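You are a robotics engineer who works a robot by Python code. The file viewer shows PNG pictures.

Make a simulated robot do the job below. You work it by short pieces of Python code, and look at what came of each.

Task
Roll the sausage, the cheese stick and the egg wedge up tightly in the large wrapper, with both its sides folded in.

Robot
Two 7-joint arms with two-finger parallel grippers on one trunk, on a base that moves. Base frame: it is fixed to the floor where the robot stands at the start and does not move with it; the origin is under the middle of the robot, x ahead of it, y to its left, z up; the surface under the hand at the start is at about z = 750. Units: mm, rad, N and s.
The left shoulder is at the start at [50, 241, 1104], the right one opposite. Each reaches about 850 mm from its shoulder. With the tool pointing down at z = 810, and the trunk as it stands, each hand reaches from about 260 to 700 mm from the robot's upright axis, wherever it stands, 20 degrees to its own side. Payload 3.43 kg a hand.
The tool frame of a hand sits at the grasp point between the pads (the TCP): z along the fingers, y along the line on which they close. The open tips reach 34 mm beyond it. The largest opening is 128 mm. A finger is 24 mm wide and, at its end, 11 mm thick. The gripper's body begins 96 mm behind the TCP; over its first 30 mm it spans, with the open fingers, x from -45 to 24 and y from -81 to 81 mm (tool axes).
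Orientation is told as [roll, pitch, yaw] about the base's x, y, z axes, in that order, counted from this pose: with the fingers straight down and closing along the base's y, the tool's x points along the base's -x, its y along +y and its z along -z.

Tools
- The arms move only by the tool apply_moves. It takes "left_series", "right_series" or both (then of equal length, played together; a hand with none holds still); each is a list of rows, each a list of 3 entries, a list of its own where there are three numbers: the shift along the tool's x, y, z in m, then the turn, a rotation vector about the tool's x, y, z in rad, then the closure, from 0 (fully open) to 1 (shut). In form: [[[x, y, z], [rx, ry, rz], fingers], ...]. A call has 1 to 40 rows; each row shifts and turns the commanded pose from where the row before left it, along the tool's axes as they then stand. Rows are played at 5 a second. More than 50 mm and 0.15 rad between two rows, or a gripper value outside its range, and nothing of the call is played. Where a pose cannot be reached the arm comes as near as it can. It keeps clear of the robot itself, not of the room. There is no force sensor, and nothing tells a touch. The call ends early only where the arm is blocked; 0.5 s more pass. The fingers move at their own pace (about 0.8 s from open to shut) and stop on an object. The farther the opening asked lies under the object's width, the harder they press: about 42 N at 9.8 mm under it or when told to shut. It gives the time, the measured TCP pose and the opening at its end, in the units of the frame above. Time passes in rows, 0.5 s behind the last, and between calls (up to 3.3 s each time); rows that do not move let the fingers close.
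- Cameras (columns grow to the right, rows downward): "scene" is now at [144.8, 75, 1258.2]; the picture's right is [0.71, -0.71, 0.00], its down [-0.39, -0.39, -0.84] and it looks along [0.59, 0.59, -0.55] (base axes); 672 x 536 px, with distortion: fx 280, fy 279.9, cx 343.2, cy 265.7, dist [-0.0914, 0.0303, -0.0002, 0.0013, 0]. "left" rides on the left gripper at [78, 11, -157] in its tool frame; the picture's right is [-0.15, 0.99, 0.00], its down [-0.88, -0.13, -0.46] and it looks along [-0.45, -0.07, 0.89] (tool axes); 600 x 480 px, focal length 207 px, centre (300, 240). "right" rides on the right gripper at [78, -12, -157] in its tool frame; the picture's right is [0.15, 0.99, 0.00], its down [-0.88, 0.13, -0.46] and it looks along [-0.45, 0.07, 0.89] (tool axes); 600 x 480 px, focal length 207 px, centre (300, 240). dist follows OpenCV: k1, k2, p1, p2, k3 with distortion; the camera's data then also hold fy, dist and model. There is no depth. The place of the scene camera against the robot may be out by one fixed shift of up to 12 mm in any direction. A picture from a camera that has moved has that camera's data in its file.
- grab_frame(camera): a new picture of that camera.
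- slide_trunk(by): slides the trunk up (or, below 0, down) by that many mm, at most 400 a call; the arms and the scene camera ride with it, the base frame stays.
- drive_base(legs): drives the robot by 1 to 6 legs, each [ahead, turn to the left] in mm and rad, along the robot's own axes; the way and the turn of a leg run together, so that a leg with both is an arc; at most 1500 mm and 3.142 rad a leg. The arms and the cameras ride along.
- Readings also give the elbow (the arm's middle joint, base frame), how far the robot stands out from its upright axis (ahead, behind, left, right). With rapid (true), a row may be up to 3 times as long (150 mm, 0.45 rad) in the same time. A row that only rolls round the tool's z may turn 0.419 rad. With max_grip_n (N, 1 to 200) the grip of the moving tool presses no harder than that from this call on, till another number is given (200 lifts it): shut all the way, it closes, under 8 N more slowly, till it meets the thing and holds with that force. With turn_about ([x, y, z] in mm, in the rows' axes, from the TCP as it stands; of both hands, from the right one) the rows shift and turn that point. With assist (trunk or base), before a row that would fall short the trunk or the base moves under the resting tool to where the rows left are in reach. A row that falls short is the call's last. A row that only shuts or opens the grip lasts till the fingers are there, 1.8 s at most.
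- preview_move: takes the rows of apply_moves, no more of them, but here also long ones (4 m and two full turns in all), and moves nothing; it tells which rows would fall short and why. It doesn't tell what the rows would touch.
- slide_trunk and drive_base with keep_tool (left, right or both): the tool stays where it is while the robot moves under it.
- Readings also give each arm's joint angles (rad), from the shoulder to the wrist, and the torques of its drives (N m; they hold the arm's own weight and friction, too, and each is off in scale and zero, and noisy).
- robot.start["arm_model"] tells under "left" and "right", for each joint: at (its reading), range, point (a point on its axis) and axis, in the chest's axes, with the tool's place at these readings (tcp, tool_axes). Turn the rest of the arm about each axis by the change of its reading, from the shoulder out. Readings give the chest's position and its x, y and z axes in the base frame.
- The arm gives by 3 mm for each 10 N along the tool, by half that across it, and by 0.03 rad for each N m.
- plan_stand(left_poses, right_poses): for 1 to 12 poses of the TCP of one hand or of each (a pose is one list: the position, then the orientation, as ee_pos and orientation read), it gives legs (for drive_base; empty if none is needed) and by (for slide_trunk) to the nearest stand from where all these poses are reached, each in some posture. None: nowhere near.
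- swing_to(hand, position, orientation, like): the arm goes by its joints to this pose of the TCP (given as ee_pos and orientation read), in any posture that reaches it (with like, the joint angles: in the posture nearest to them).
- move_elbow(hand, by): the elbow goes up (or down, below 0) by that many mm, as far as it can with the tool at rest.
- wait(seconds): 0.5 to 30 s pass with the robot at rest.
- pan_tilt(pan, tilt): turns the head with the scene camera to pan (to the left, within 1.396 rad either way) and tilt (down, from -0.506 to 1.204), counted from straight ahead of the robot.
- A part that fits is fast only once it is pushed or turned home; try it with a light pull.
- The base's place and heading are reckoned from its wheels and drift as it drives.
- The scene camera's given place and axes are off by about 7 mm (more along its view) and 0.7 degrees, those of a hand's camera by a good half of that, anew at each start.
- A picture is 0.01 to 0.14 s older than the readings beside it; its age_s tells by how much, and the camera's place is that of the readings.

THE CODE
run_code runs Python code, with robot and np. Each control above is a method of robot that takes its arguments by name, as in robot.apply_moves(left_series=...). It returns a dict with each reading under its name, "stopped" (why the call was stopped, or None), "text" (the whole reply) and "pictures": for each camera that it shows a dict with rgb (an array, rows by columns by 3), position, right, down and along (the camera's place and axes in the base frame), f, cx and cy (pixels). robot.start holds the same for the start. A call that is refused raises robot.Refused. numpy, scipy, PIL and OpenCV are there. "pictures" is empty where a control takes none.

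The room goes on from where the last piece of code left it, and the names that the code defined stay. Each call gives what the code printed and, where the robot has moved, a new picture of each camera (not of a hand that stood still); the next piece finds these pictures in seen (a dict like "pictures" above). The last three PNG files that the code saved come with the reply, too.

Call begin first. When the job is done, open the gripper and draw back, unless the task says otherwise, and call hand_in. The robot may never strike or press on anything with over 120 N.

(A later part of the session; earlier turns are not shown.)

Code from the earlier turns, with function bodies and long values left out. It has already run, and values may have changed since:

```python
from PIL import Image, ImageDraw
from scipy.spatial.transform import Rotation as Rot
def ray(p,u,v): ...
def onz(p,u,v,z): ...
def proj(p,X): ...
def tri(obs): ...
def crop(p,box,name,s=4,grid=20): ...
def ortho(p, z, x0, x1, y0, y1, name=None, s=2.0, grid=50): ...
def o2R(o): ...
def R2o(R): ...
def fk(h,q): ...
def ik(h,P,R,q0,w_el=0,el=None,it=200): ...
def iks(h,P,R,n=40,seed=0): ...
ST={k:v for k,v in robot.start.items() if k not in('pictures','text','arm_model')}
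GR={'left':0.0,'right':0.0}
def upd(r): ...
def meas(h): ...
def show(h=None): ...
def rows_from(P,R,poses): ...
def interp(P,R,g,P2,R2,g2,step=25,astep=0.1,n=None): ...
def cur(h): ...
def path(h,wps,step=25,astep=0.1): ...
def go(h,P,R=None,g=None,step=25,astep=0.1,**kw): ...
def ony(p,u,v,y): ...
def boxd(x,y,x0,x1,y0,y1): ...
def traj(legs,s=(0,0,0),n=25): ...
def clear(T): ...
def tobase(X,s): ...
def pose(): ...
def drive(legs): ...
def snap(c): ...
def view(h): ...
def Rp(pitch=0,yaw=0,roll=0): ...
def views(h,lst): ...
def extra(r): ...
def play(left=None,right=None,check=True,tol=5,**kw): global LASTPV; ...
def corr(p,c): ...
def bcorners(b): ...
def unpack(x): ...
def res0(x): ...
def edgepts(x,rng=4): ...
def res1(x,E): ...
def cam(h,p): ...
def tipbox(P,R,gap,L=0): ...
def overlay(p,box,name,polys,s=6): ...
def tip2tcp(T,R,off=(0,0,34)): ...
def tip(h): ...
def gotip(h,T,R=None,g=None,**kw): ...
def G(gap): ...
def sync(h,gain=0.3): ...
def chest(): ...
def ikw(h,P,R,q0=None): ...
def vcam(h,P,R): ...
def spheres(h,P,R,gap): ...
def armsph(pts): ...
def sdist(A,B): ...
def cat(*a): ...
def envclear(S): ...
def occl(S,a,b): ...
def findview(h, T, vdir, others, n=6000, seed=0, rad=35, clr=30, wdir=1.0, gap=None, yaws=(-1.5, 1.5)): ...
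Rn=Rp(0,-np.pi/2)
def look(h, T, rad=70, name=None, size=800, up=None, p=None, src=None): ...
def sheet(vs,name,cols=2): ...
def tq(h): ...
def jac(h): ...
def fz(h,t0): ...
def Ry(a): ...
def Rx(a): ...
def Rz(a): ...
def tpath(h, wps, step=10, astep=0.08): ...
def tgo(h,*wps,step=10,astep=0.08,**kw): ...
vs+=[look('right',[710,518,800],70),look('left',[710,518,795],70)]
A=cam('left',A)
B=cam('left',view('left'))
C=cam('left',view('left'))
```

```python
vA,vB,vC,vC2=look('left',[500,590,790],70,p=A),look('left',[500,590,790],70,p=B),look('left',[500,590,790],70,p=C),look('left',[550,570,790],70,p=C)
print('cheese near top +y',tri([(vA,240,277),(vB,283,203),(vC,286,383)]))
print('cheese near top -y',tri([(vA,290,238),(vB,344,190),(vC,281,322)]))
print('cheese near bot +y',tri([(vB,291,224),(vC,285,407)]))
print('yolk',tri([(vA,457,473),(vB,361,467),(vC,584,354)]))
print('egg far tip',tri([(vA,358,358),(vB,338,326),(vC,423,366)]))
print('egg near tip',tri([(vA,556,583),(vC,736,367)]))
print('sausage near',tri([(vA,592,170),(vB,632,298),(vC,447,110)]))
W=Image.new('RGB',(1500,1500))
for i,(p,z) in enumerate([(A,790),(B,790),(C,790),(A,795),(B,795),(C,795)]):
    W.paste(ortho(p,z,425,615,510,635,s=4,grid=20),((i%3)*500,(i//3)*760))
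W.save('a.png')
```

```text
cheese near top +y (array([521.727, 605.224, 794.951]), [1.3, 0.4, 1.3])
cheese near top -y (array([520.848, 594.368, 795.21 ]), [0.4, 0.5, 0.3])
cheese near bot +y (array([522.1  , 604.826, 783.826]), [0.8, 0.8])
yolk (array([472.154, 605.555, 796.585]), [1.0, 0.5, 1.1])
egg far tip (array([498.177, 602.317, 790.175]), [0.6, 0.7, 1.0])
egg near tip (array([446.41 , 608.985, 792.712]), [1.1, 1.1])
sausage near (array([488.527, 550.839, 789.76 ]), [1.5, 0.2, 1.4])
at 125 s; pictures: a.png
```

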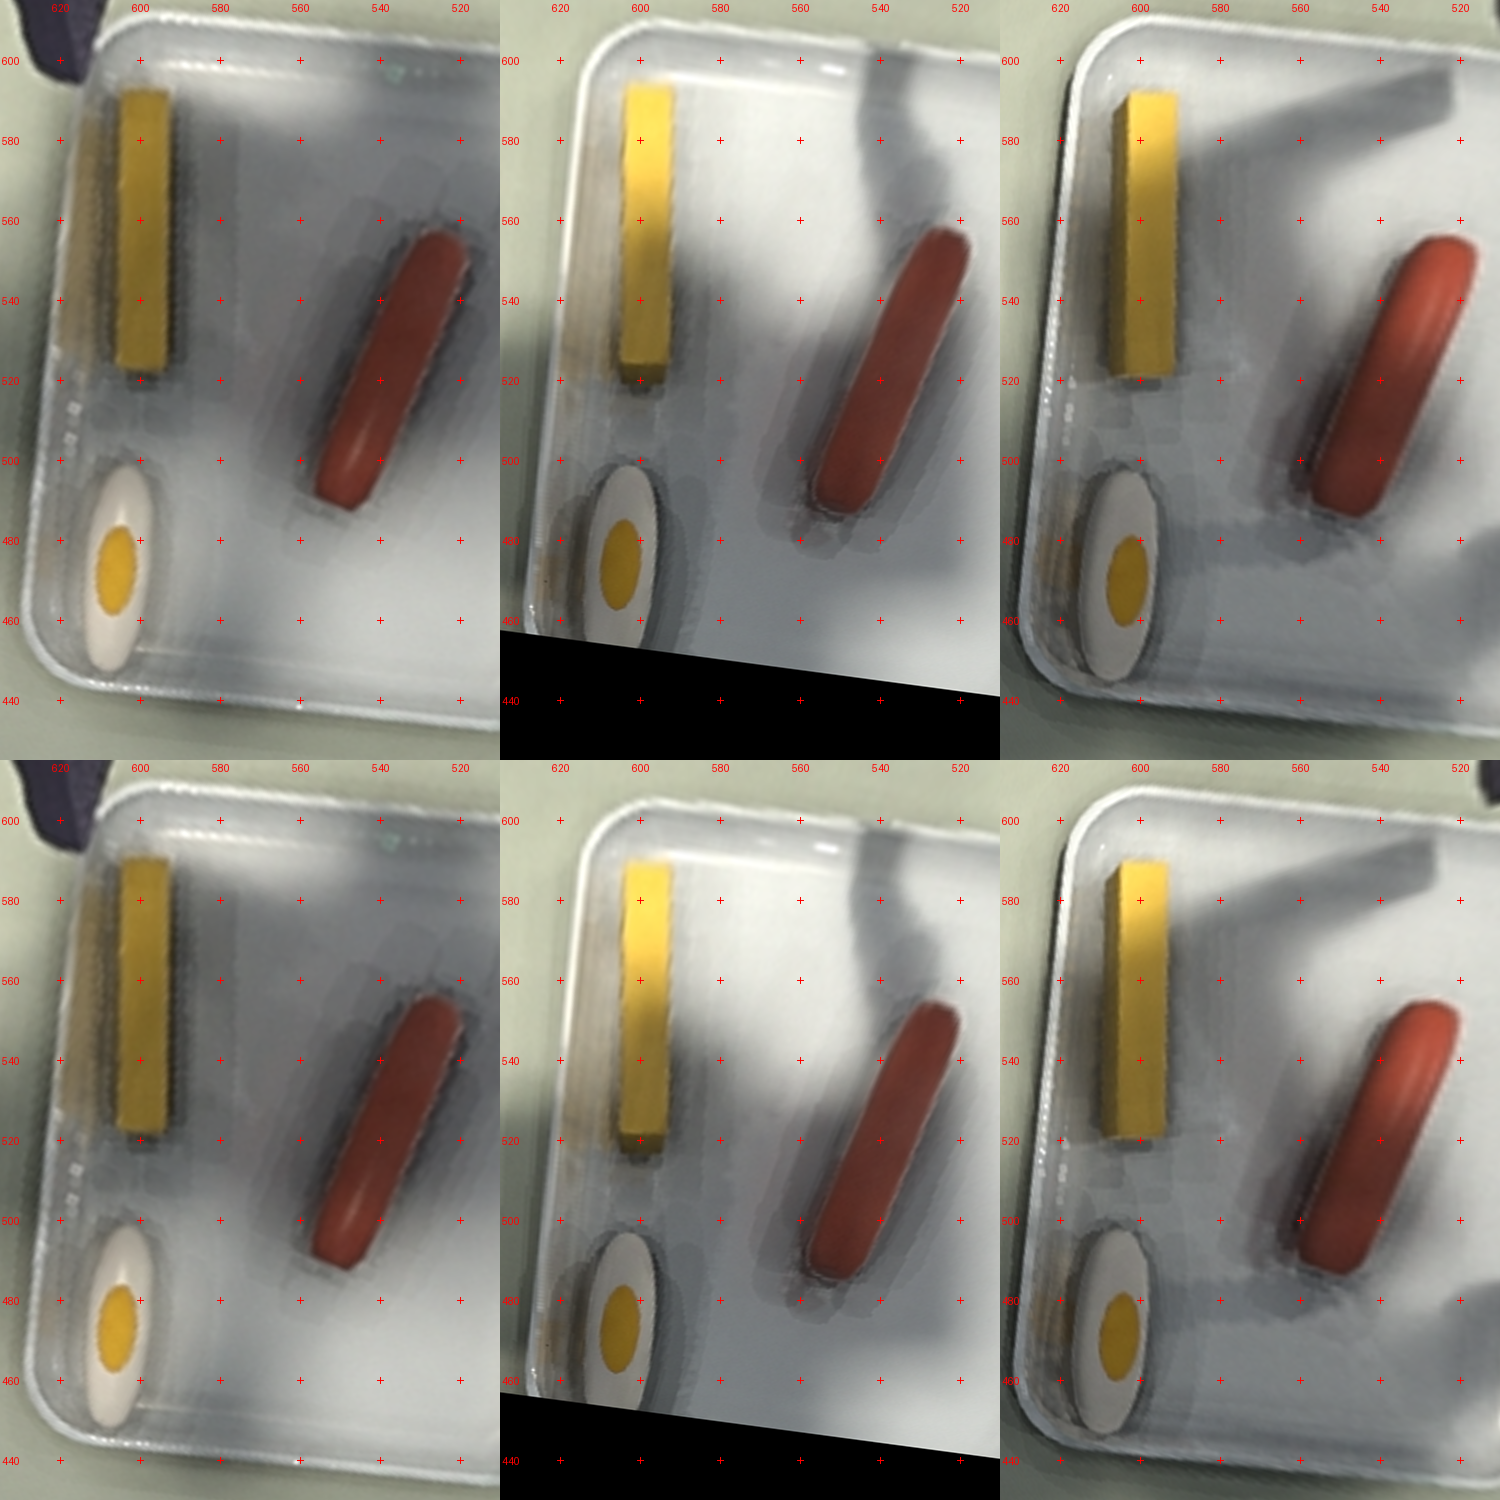

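```python
def ctip(h): P,R=cur(h); return P+R@np.array([0,0,34.])
def setgap(h,gap,**kw):
    go(h,None,None,G(gap),check=False,**kw); return ST[h+'_finger_gap']
def guard(h,zs,lim=1.5,t0=None,verbose=True):
    t0=tq(h) if t0 is None else t0; T=ctip(h); log=[]
    for z in zs:
        tgo(h,([T[0],T[1],z],),check=False,tol=8); f=fz(h,t0); log.append((z,round(tip(h)[2],1),round(f,1)))
        if f>lim: break
    if verbose: print('guard',[tuple(map(float,l)) for l in log])
    return log[-1]
Re=Rp(0,-0.11)
tgo('left',([500,590,850],Re,G(25)),step=25,astep=0.14); sync('left')
tgo('left',([472.5,604.5,815],Re),step=15); sync('left'); print(ST['left_finger_gap'],tip('left'))
tgo('left',([472.5,604.5,802],Re),step=15); sync('left'); print(ST['left_finger_gap'],tip('left'))
v=look('left',[472,605,795],50,up=[1,0,0]); sheet([v],'a.png')
```

```text
42.4 [471.67  604.837 815.6  ]
30.3 [471.802 604.845 801.8  ]
at 130 s; pictures: scene, left, a.png
```

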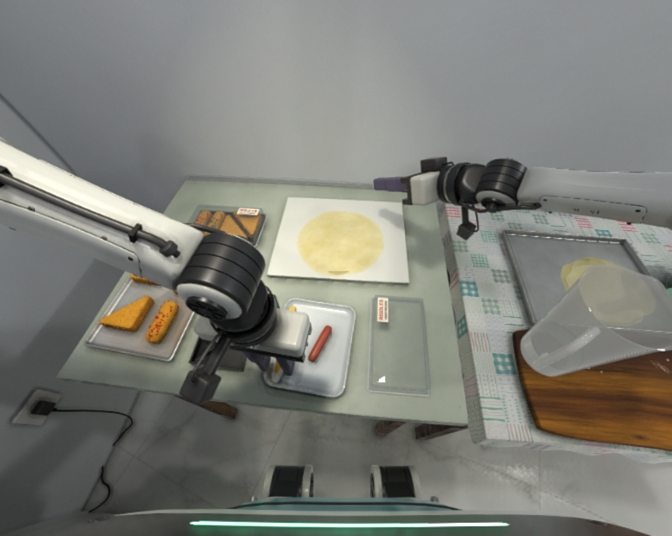

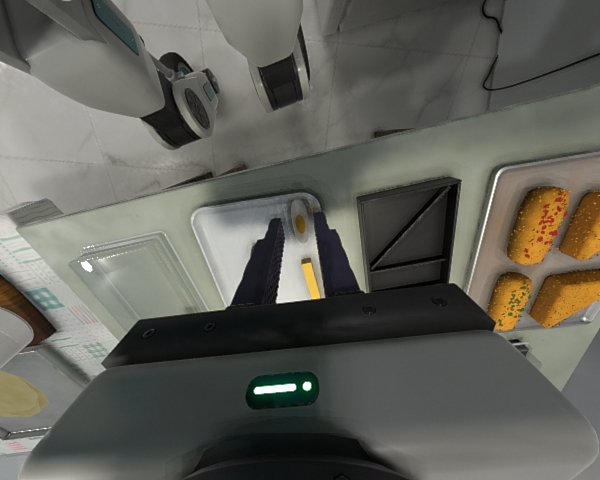

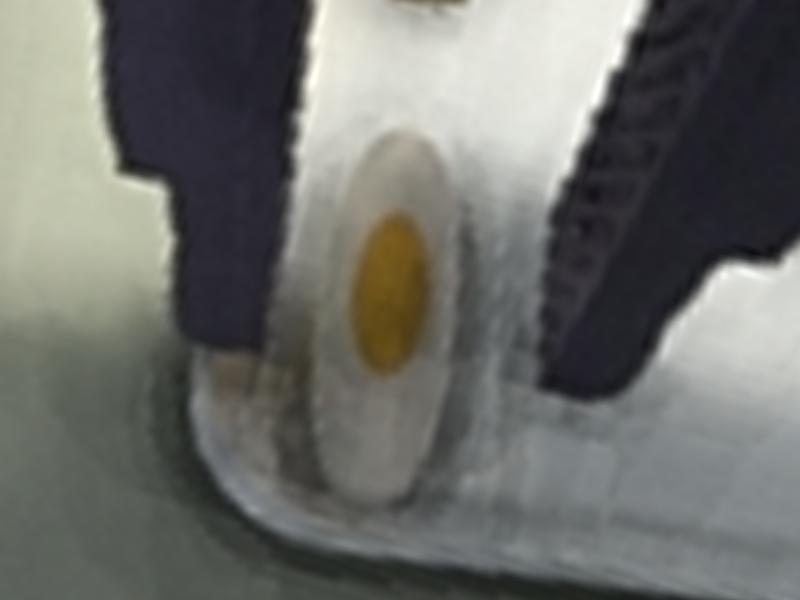

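```python
upd(robot.wait(seconds=0.7)); print(ST['left_finger_gap'])
t0=tq('left')
tgo('left',([472.5,604.5,798],Re),check=False); t0=tq('left')
guard('left',[796,795,794],lim=1.3)
ey=Re[:,1]
T=ctip('left')
tgo('left',(T-ey*8,),(T-ey*17+[3,0,-1],),step=3,check=False); print(tip('left'),fz('left',t0),ST['left_finger_gap'])
v1=look('left',[472,595,795],50,up=[1,0,0])
sheet([v1],'a.png')
```

```text
24.6
guard [(796.0, 795.9, 0.2), (795.0, 795.1, -0.3), (794.0, 793.9, -0.4)]
[473.902 587.745 793.7  ] -0.4702404252318552 24.7
at 134 s; pictures: scene, left, a.png
```

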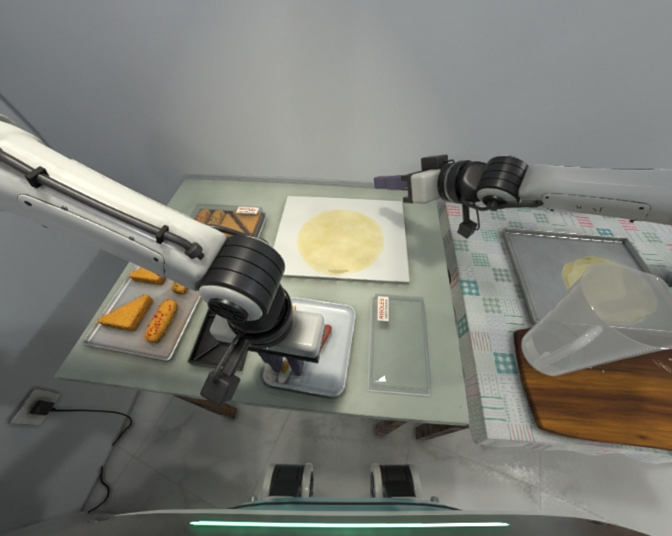

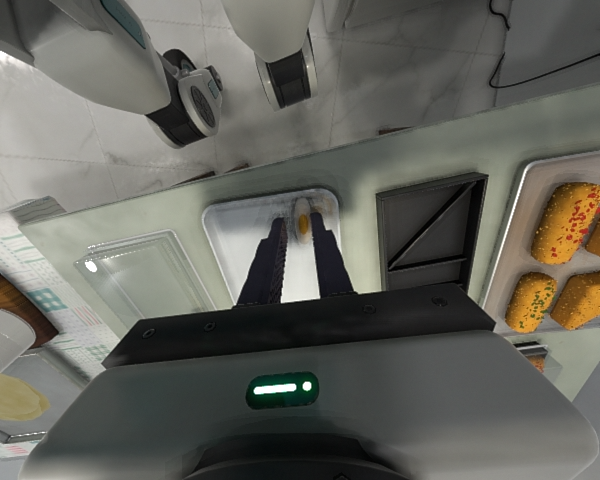

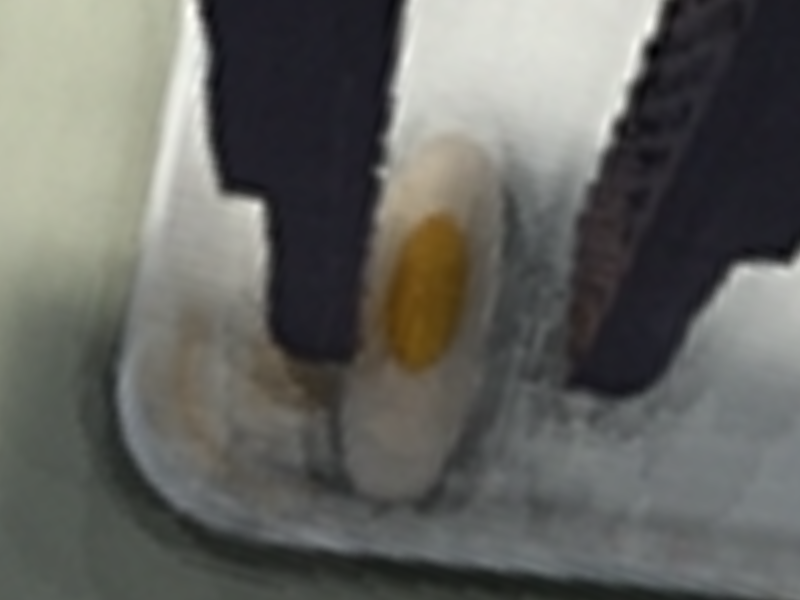

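```python
T=ctip('left')
tgo('left',(T+ey*3.5+[-1.5,0,0],),check=False)
guard('left',[791,789.5,788.5,787.5],lim=1.3)
go('left',None,None,1.0,max_grip_n=4,check=False); print(ST['left_finger_gap'])
upd(robot.wait(seconds=0.6)); print(ST['left_finger_gap'],tip('left'))
EGGZ=tip('left')[2]
T=ctip('left'); tgo('left',(T+[0,0,10],),step=5); tgo('left',(T+[10,0,45],),step=12); print(ST['left_finger_gap'])
v1=look('left',tip('left'),50,up=[1,0,0])
sheet([v1],'a.png')
```

```text
guard [(791.0, 792.1, 1.1), (789.5, 789.6, 1.5)]
15.4
15.3 [474.502 590.445 789.4  ]
15.8
at 141 s; pictures: scene, left, a.png
```

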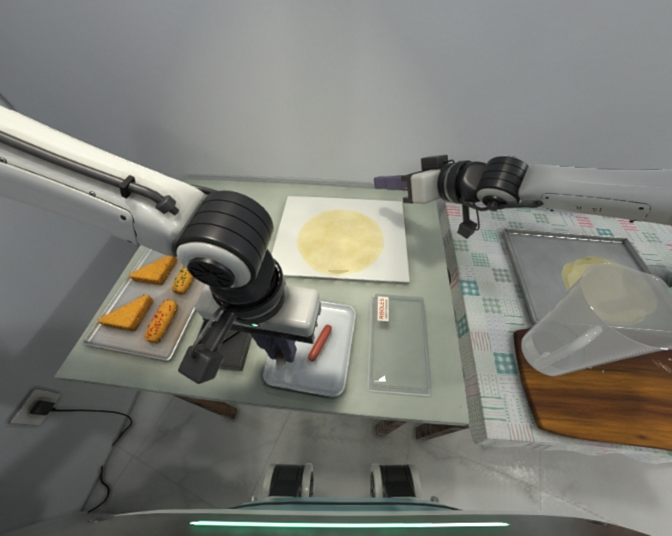

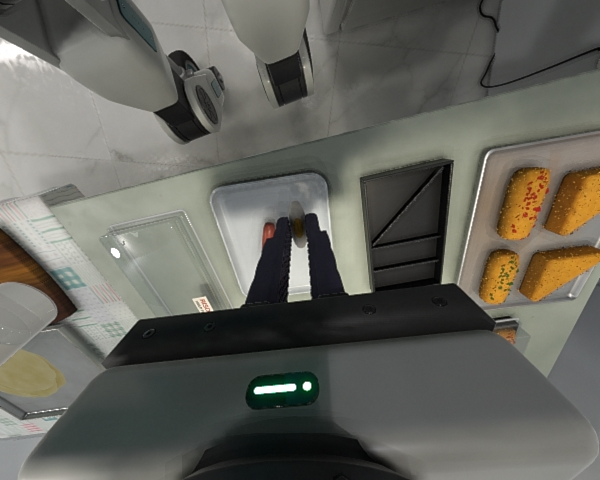

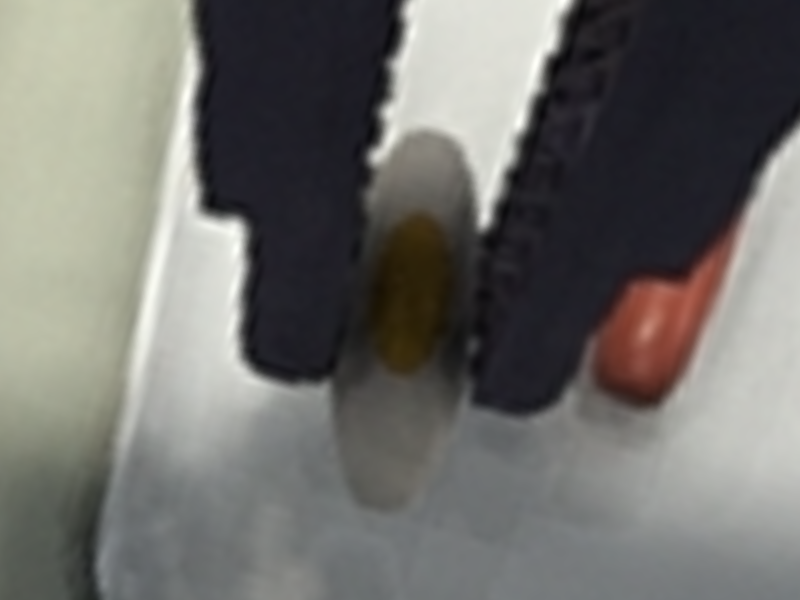

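```python
tgo('left',([620,560,850],Rp(0,-0.8)),([737,517,830],Rn),step=20,astep=0.12); sync('left'); show('left')
tgo('left',([737,517,803],Rn),step=10); sync('left'); print(tip('left'))
sheet([look('right',[737,517,800],50),look('left',[737,517,800],50)],'a.png')
```

```text
left [735.8, 518.4, 865.1] [0.008, 0.0, -1.567] gap 15.8 elb [525.6, 720.1, 1169.3] q [1.559, -0.002, -1.868, 0.902, 1.742, -1.326, -0.735]
[736.836 516.7   803.3  ]
at 145 s; pictures: scene, left, a.png
```

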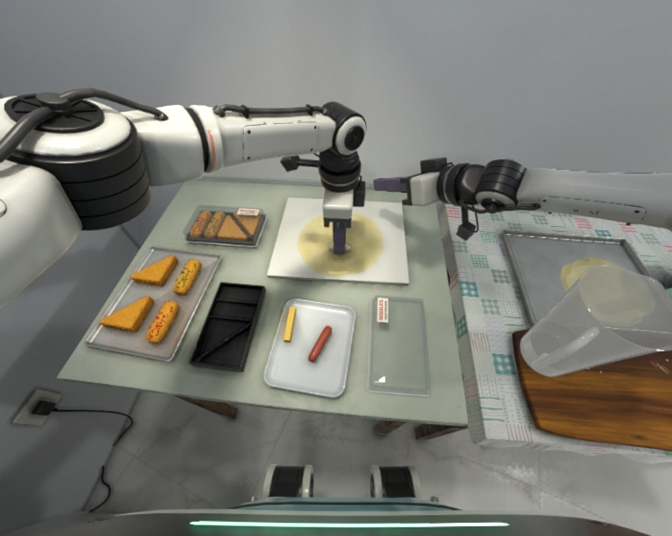

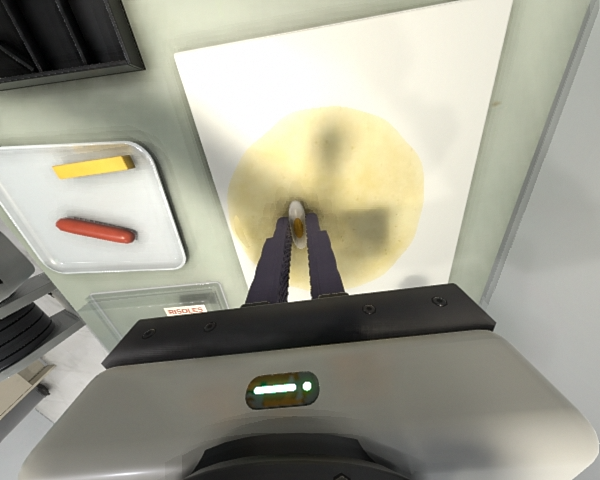

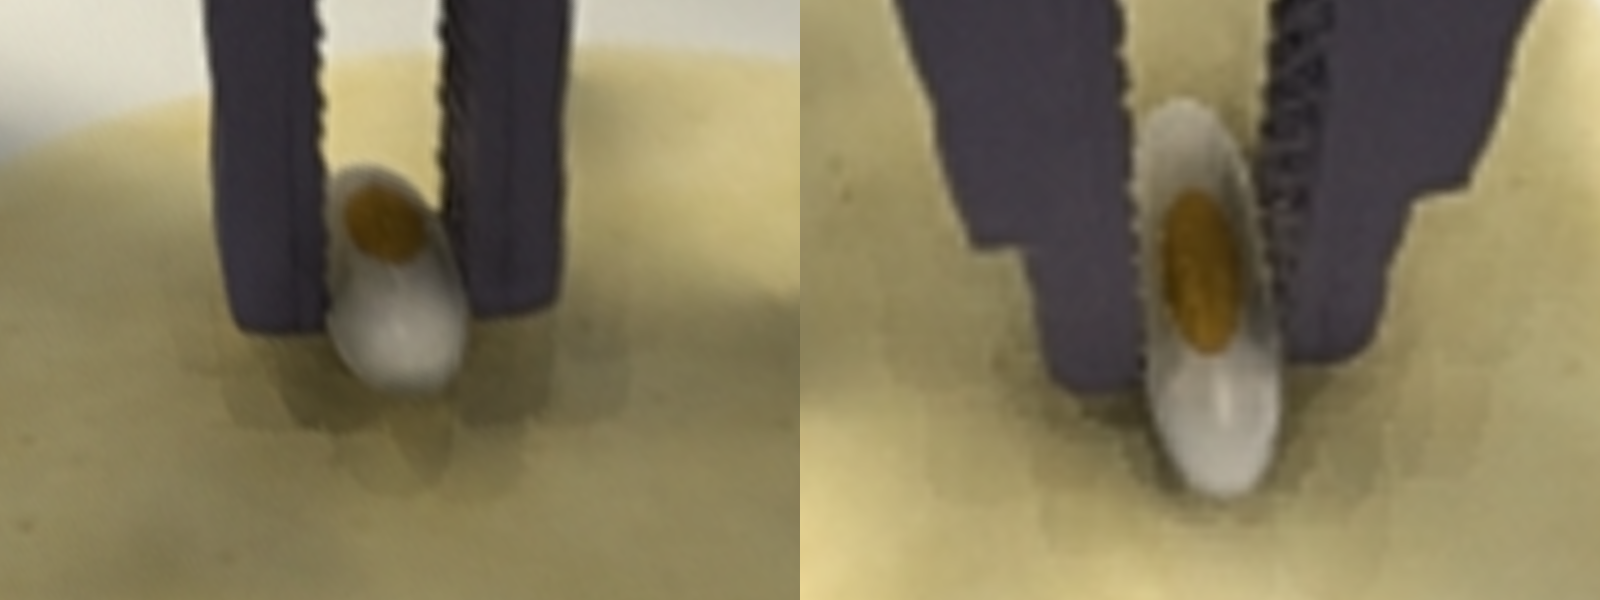

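```python
guard('left',[799,797.5,796.5],lim=1.3)
setgap('left',26); upd(robot.wait(seconds=0.6)); print(ST['left_finger_gap'])
tgo('left',([737,517,835],),step=10); sync('left')
v1=look('right',[737,517,800],50); v2=look('left',[737,517,800],50)
ortho(v2['src'],799,650,880,400,630,'b.png',s=4,grid=20)
Rs=Rp(0,-0.346-np.pi/2)
tgo('left',([521.5,538,835],Rs,G(90)),step=25,max_grip_n=200); sync('left')
tgo('left',([521.5,538,806],Rs),step=15); sync('left'); show('left')
v3=look('left',[521.5,538,793],70,up=[1,0,0])
sheet([v1,v2,v3],'a.png')
ortho(v3['src'],792,460,590,480,620,'c.png',s=5,grid=20)
```

```text
guard [(799.0, 799.5, -0.2), (797.5, 798.6, -0.5), (796.5, 798.2, 0.2)]
25.9
left [521.4, 538.2, 839.1] [0.0, -0.001, -1.918] gap 89.6 elb [508.6, 809.5, 1193.0] q [1.667, 0.298, -2.002, 1.958, 1.504, -1.164, -0.314]
at 152 s; pictures: scene, left, b.png, a.png, c.png
```

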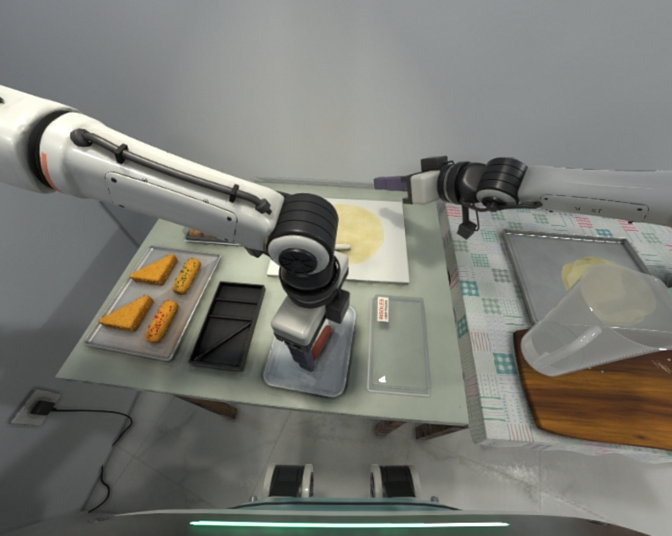

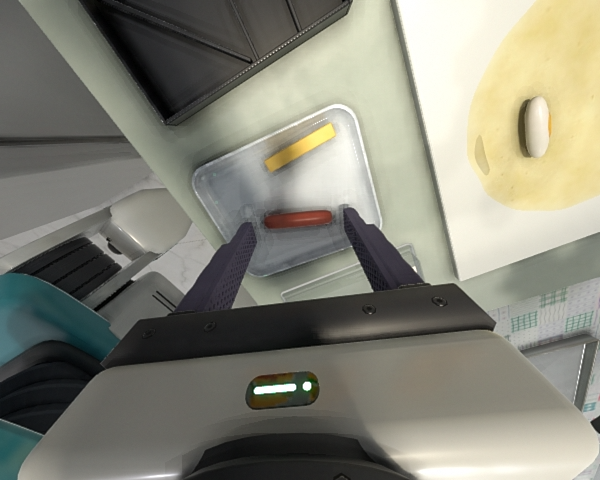

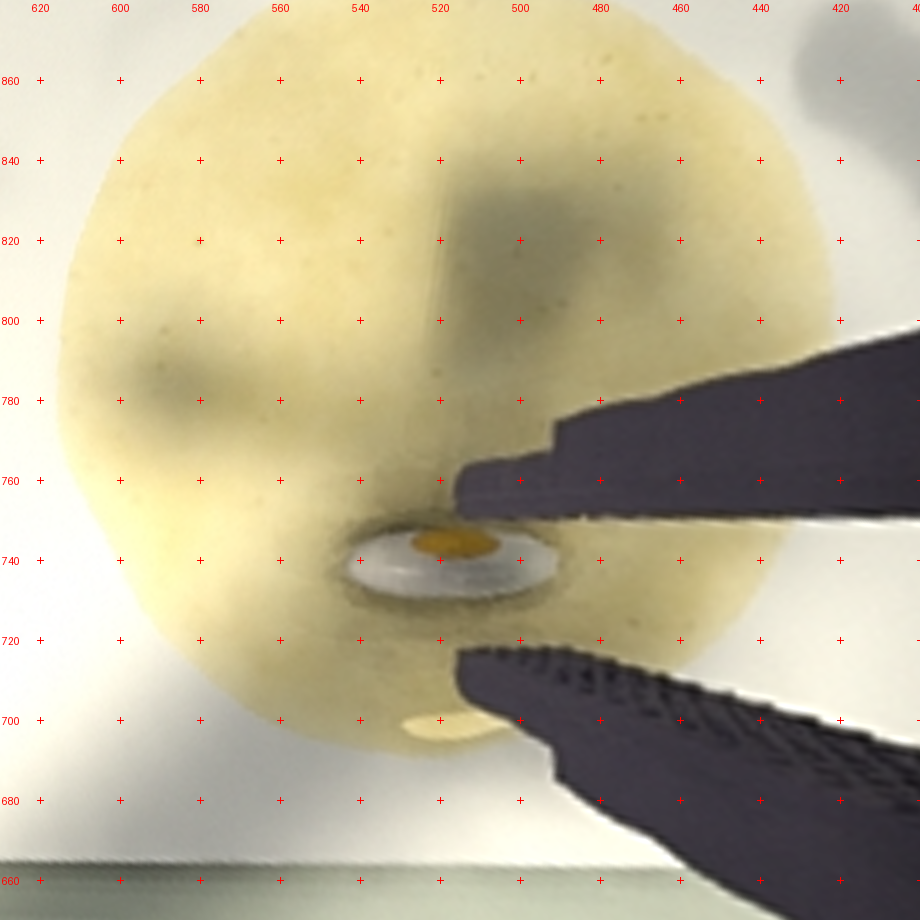

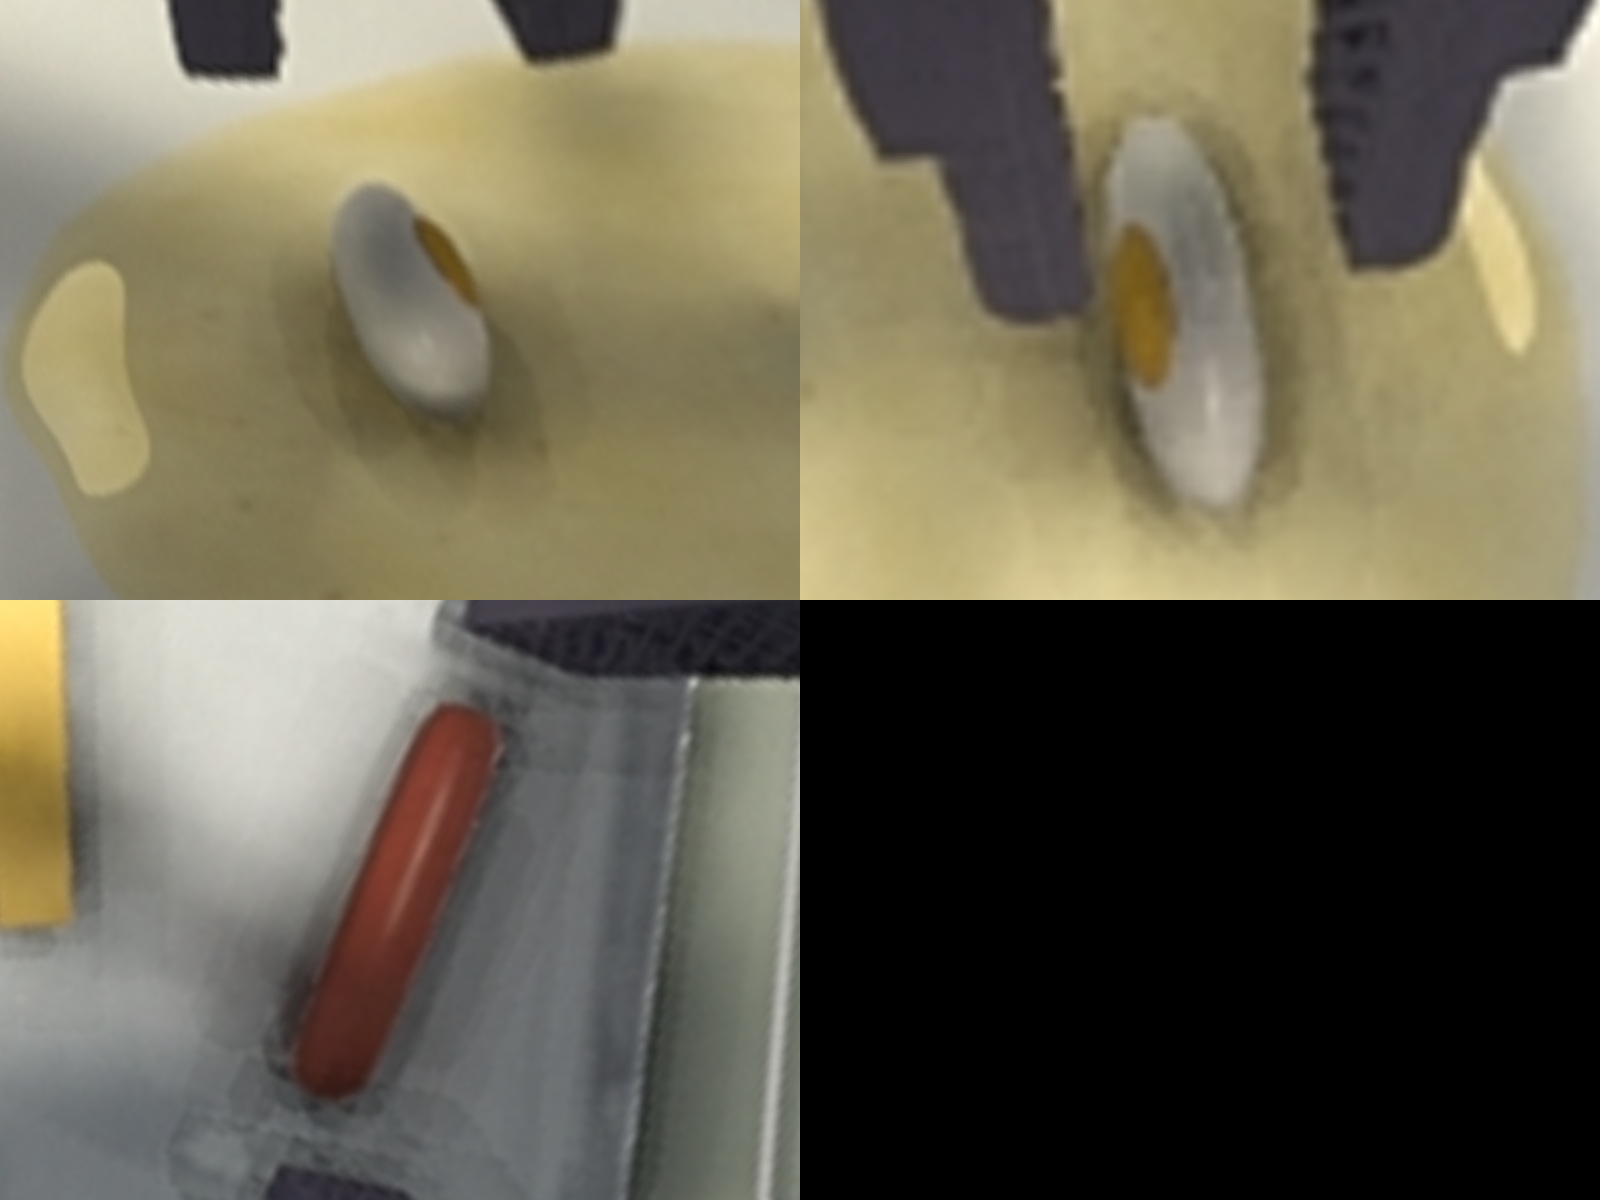

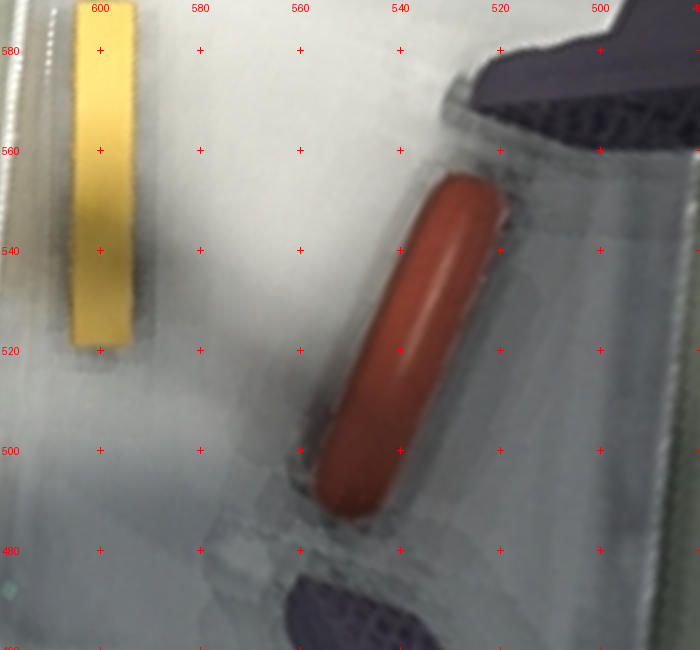

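```python
def top(p,z=791,box=(640,920,380,660),s=2.5,name=None,grid=20): return ortho(p,z,*box,name,s=s,grid=grid)
a=top(v2['src']); b=top(v1['src']); 
pr=cam('right',snap('right')); c=top(pr)
upd(robot.wait(seconds=4))
pr2=cam('right',snap('right')); d=top(pr2)
sheet([a,b,c,d],'a.png')
sheet([look('right',[737,517,800],50,p=pr),look('right',[737,517,800],50,p=pr2)],'b.png')
```

```text
at 156 s; pictures: scene, a.png, b.png
```

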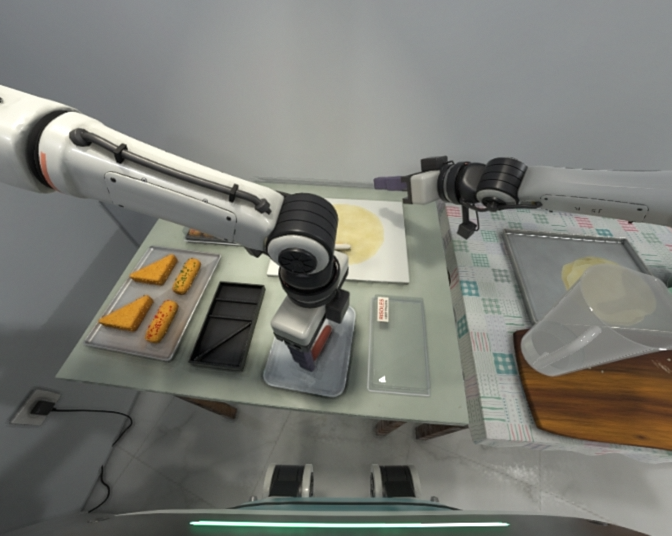

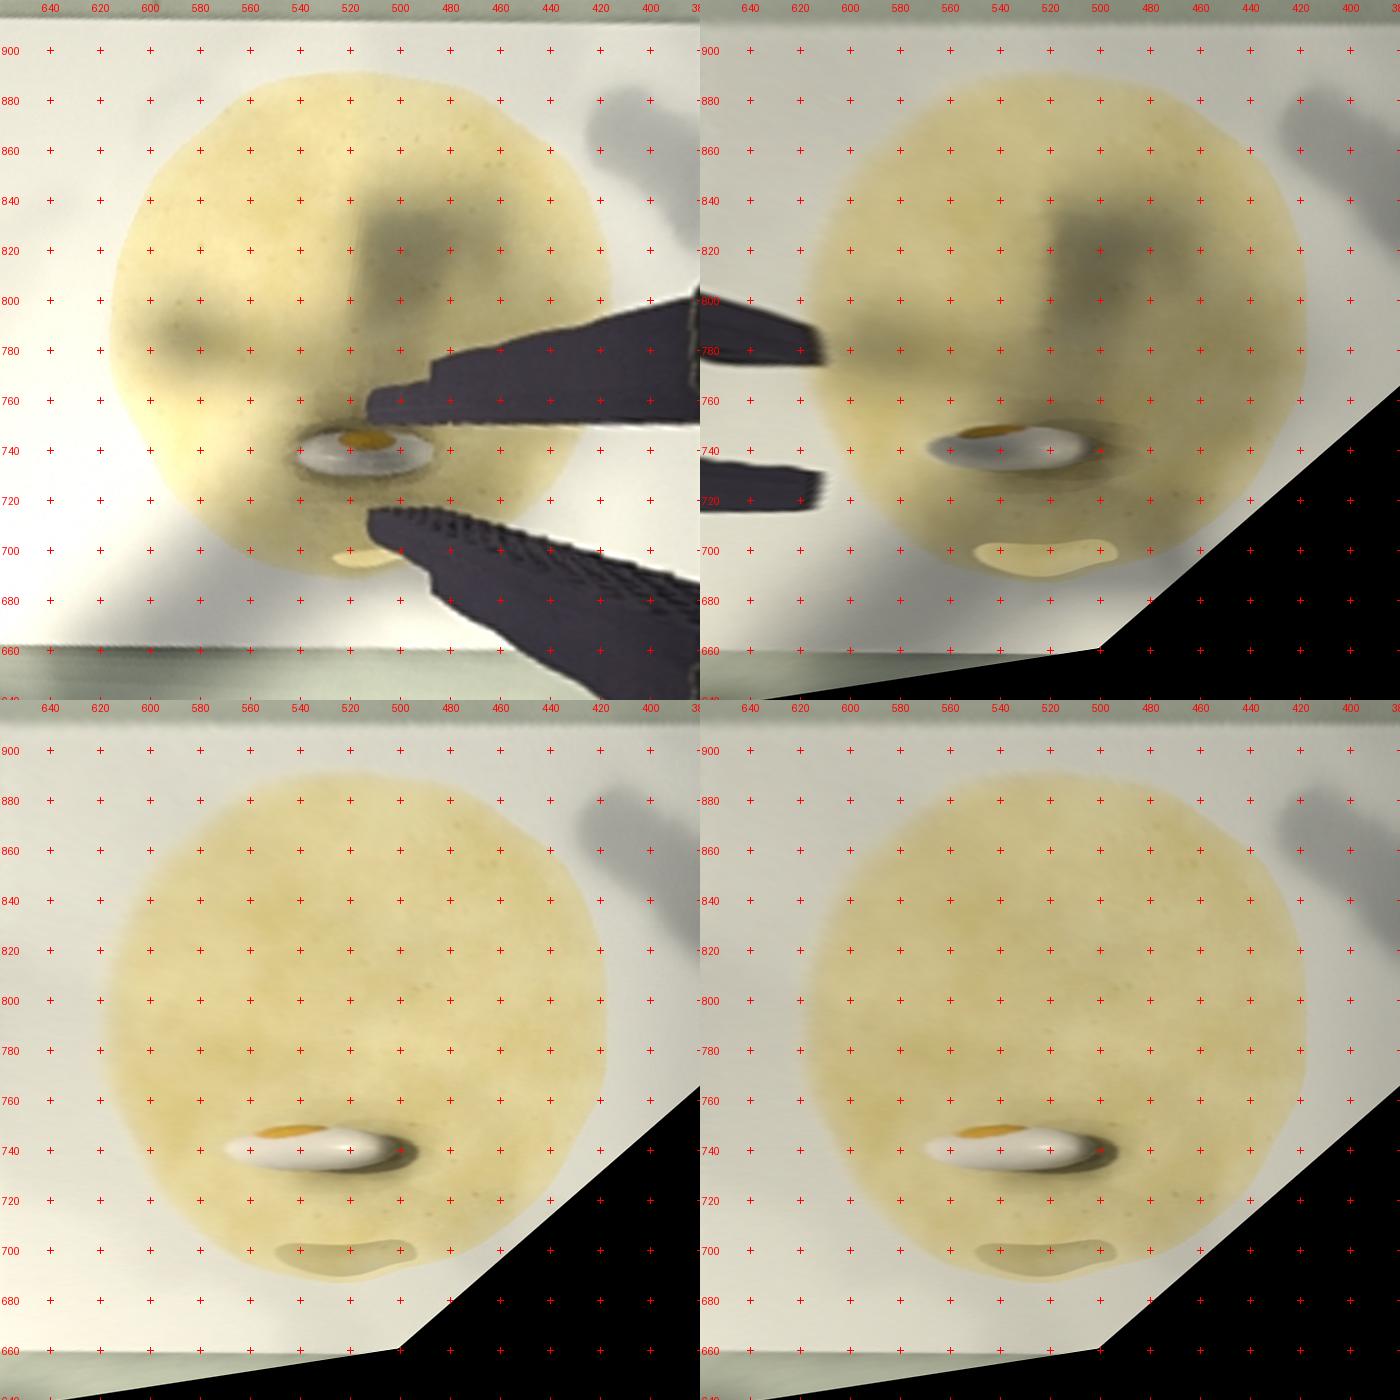

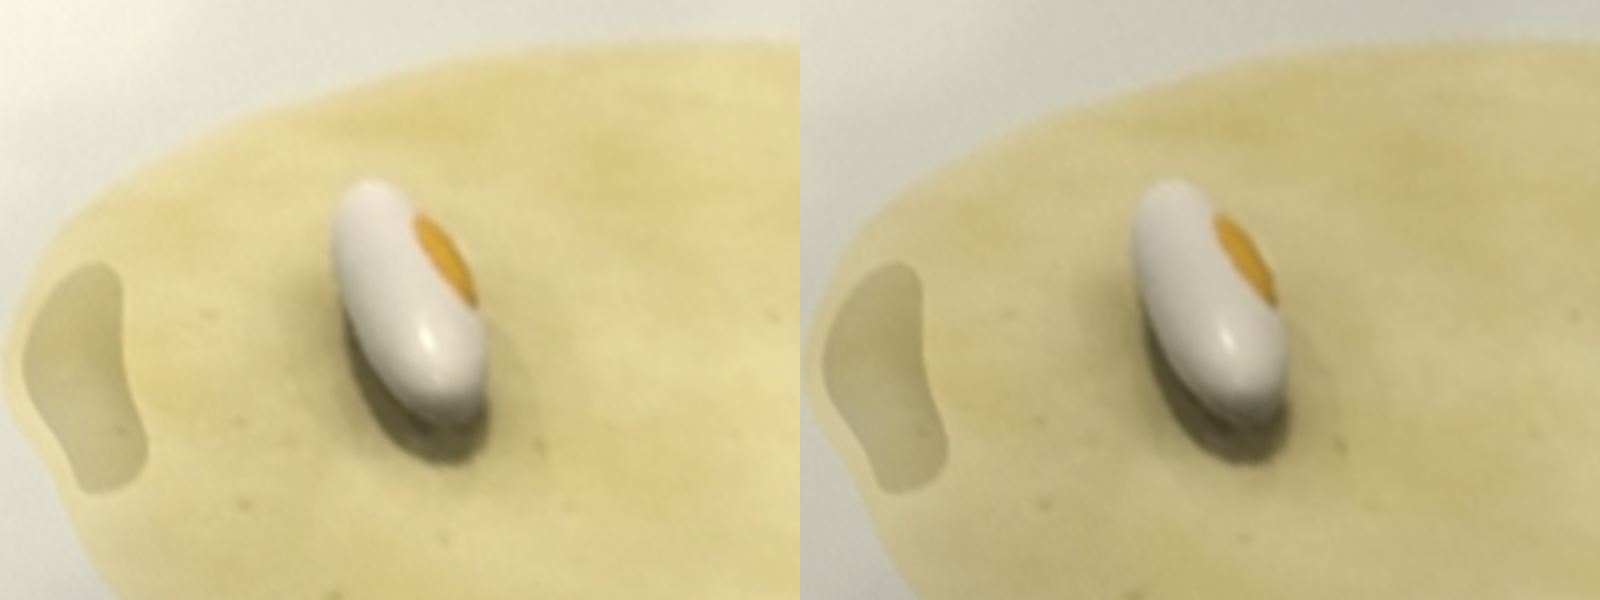

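```python
tgo('left',([521.5,538,840],Rs),([705,517,835],Rn,G(0)),step=25); sync('left')
tgo('left',([708,517,798],Rn),step=12); sync('left'); t0=tq('left'); print(tip('left'),ST['left_finger_gap'])
guard('left',[795,794,793,792.3,791.6],lim=1.8,t0=t0)
ps=[cam('right',snap('right'))]
T=ctip('left')
tgo('left',(T+[-12,0,0],),step=3,check=False); print(tip('left'),fz('left',t0)); ps.append(cam('right',snap('right')))
sheet([top(p) for p in ps],'a.png')
```

```text
[708.168 515.868 797.5  ] 0.0
guard [(795.0, 794.4, -0.3), (794.0, 795.3, -0.2), (793.0, 794.2, 0.6), (792.3, 794.1, 1.9)]
[697.802 515.6   793.1  ] 2.414404329318714
at 163 s; pictures: scene, left, a.png
```

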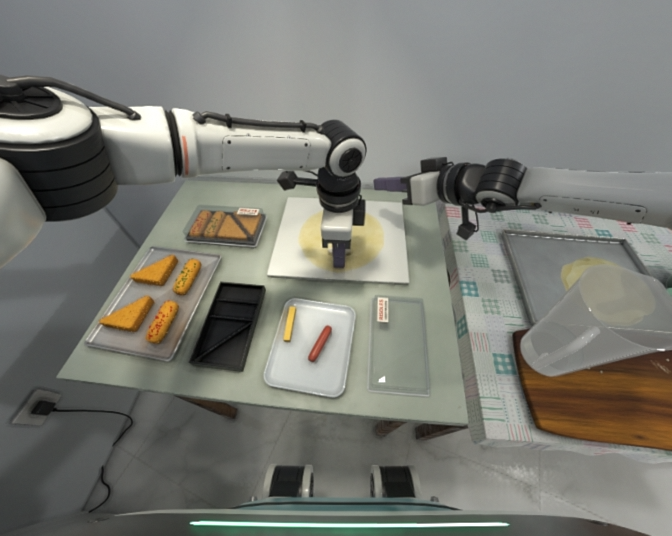

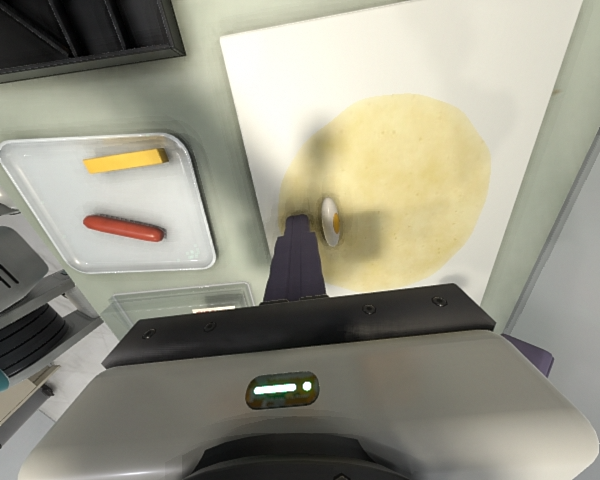

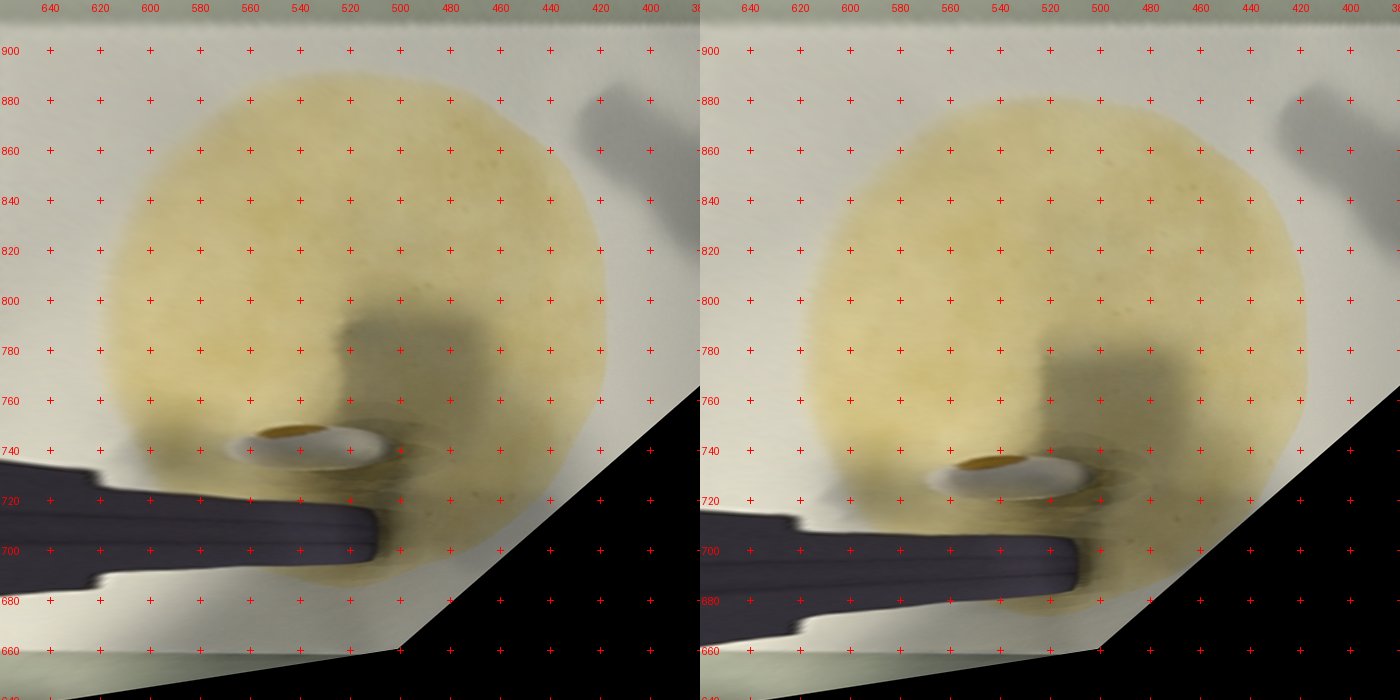

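```python
T=ctip('left')
tgo('left',(T+[-11,0,0],),step=3,check=False)
T=ctip('left'); tgo('left',(T+[0,0,4],),step=4,check=False); tgo('left',(T+[0,0,30],),step=12); sync('left')
tgo('left',([717,517,825],Rn,G(30)),step=12); sync('left')
tgo('left',([717,517,812],Rn),step=12); sync('left'); print(tip('left'),ST['left_finger_gap'])
v1=look('right',[717,517,800],50); v2=look('left',[717,517,800],50)
sheet([v1,v2],'a.png'); sheet([top(v1['src']),top(v2['src'],799)],'b.png')
```

```text
[717.766 517.168 813.2  ] 30.2
at 168 s; pictures: scene, left, a.png, b.png
```

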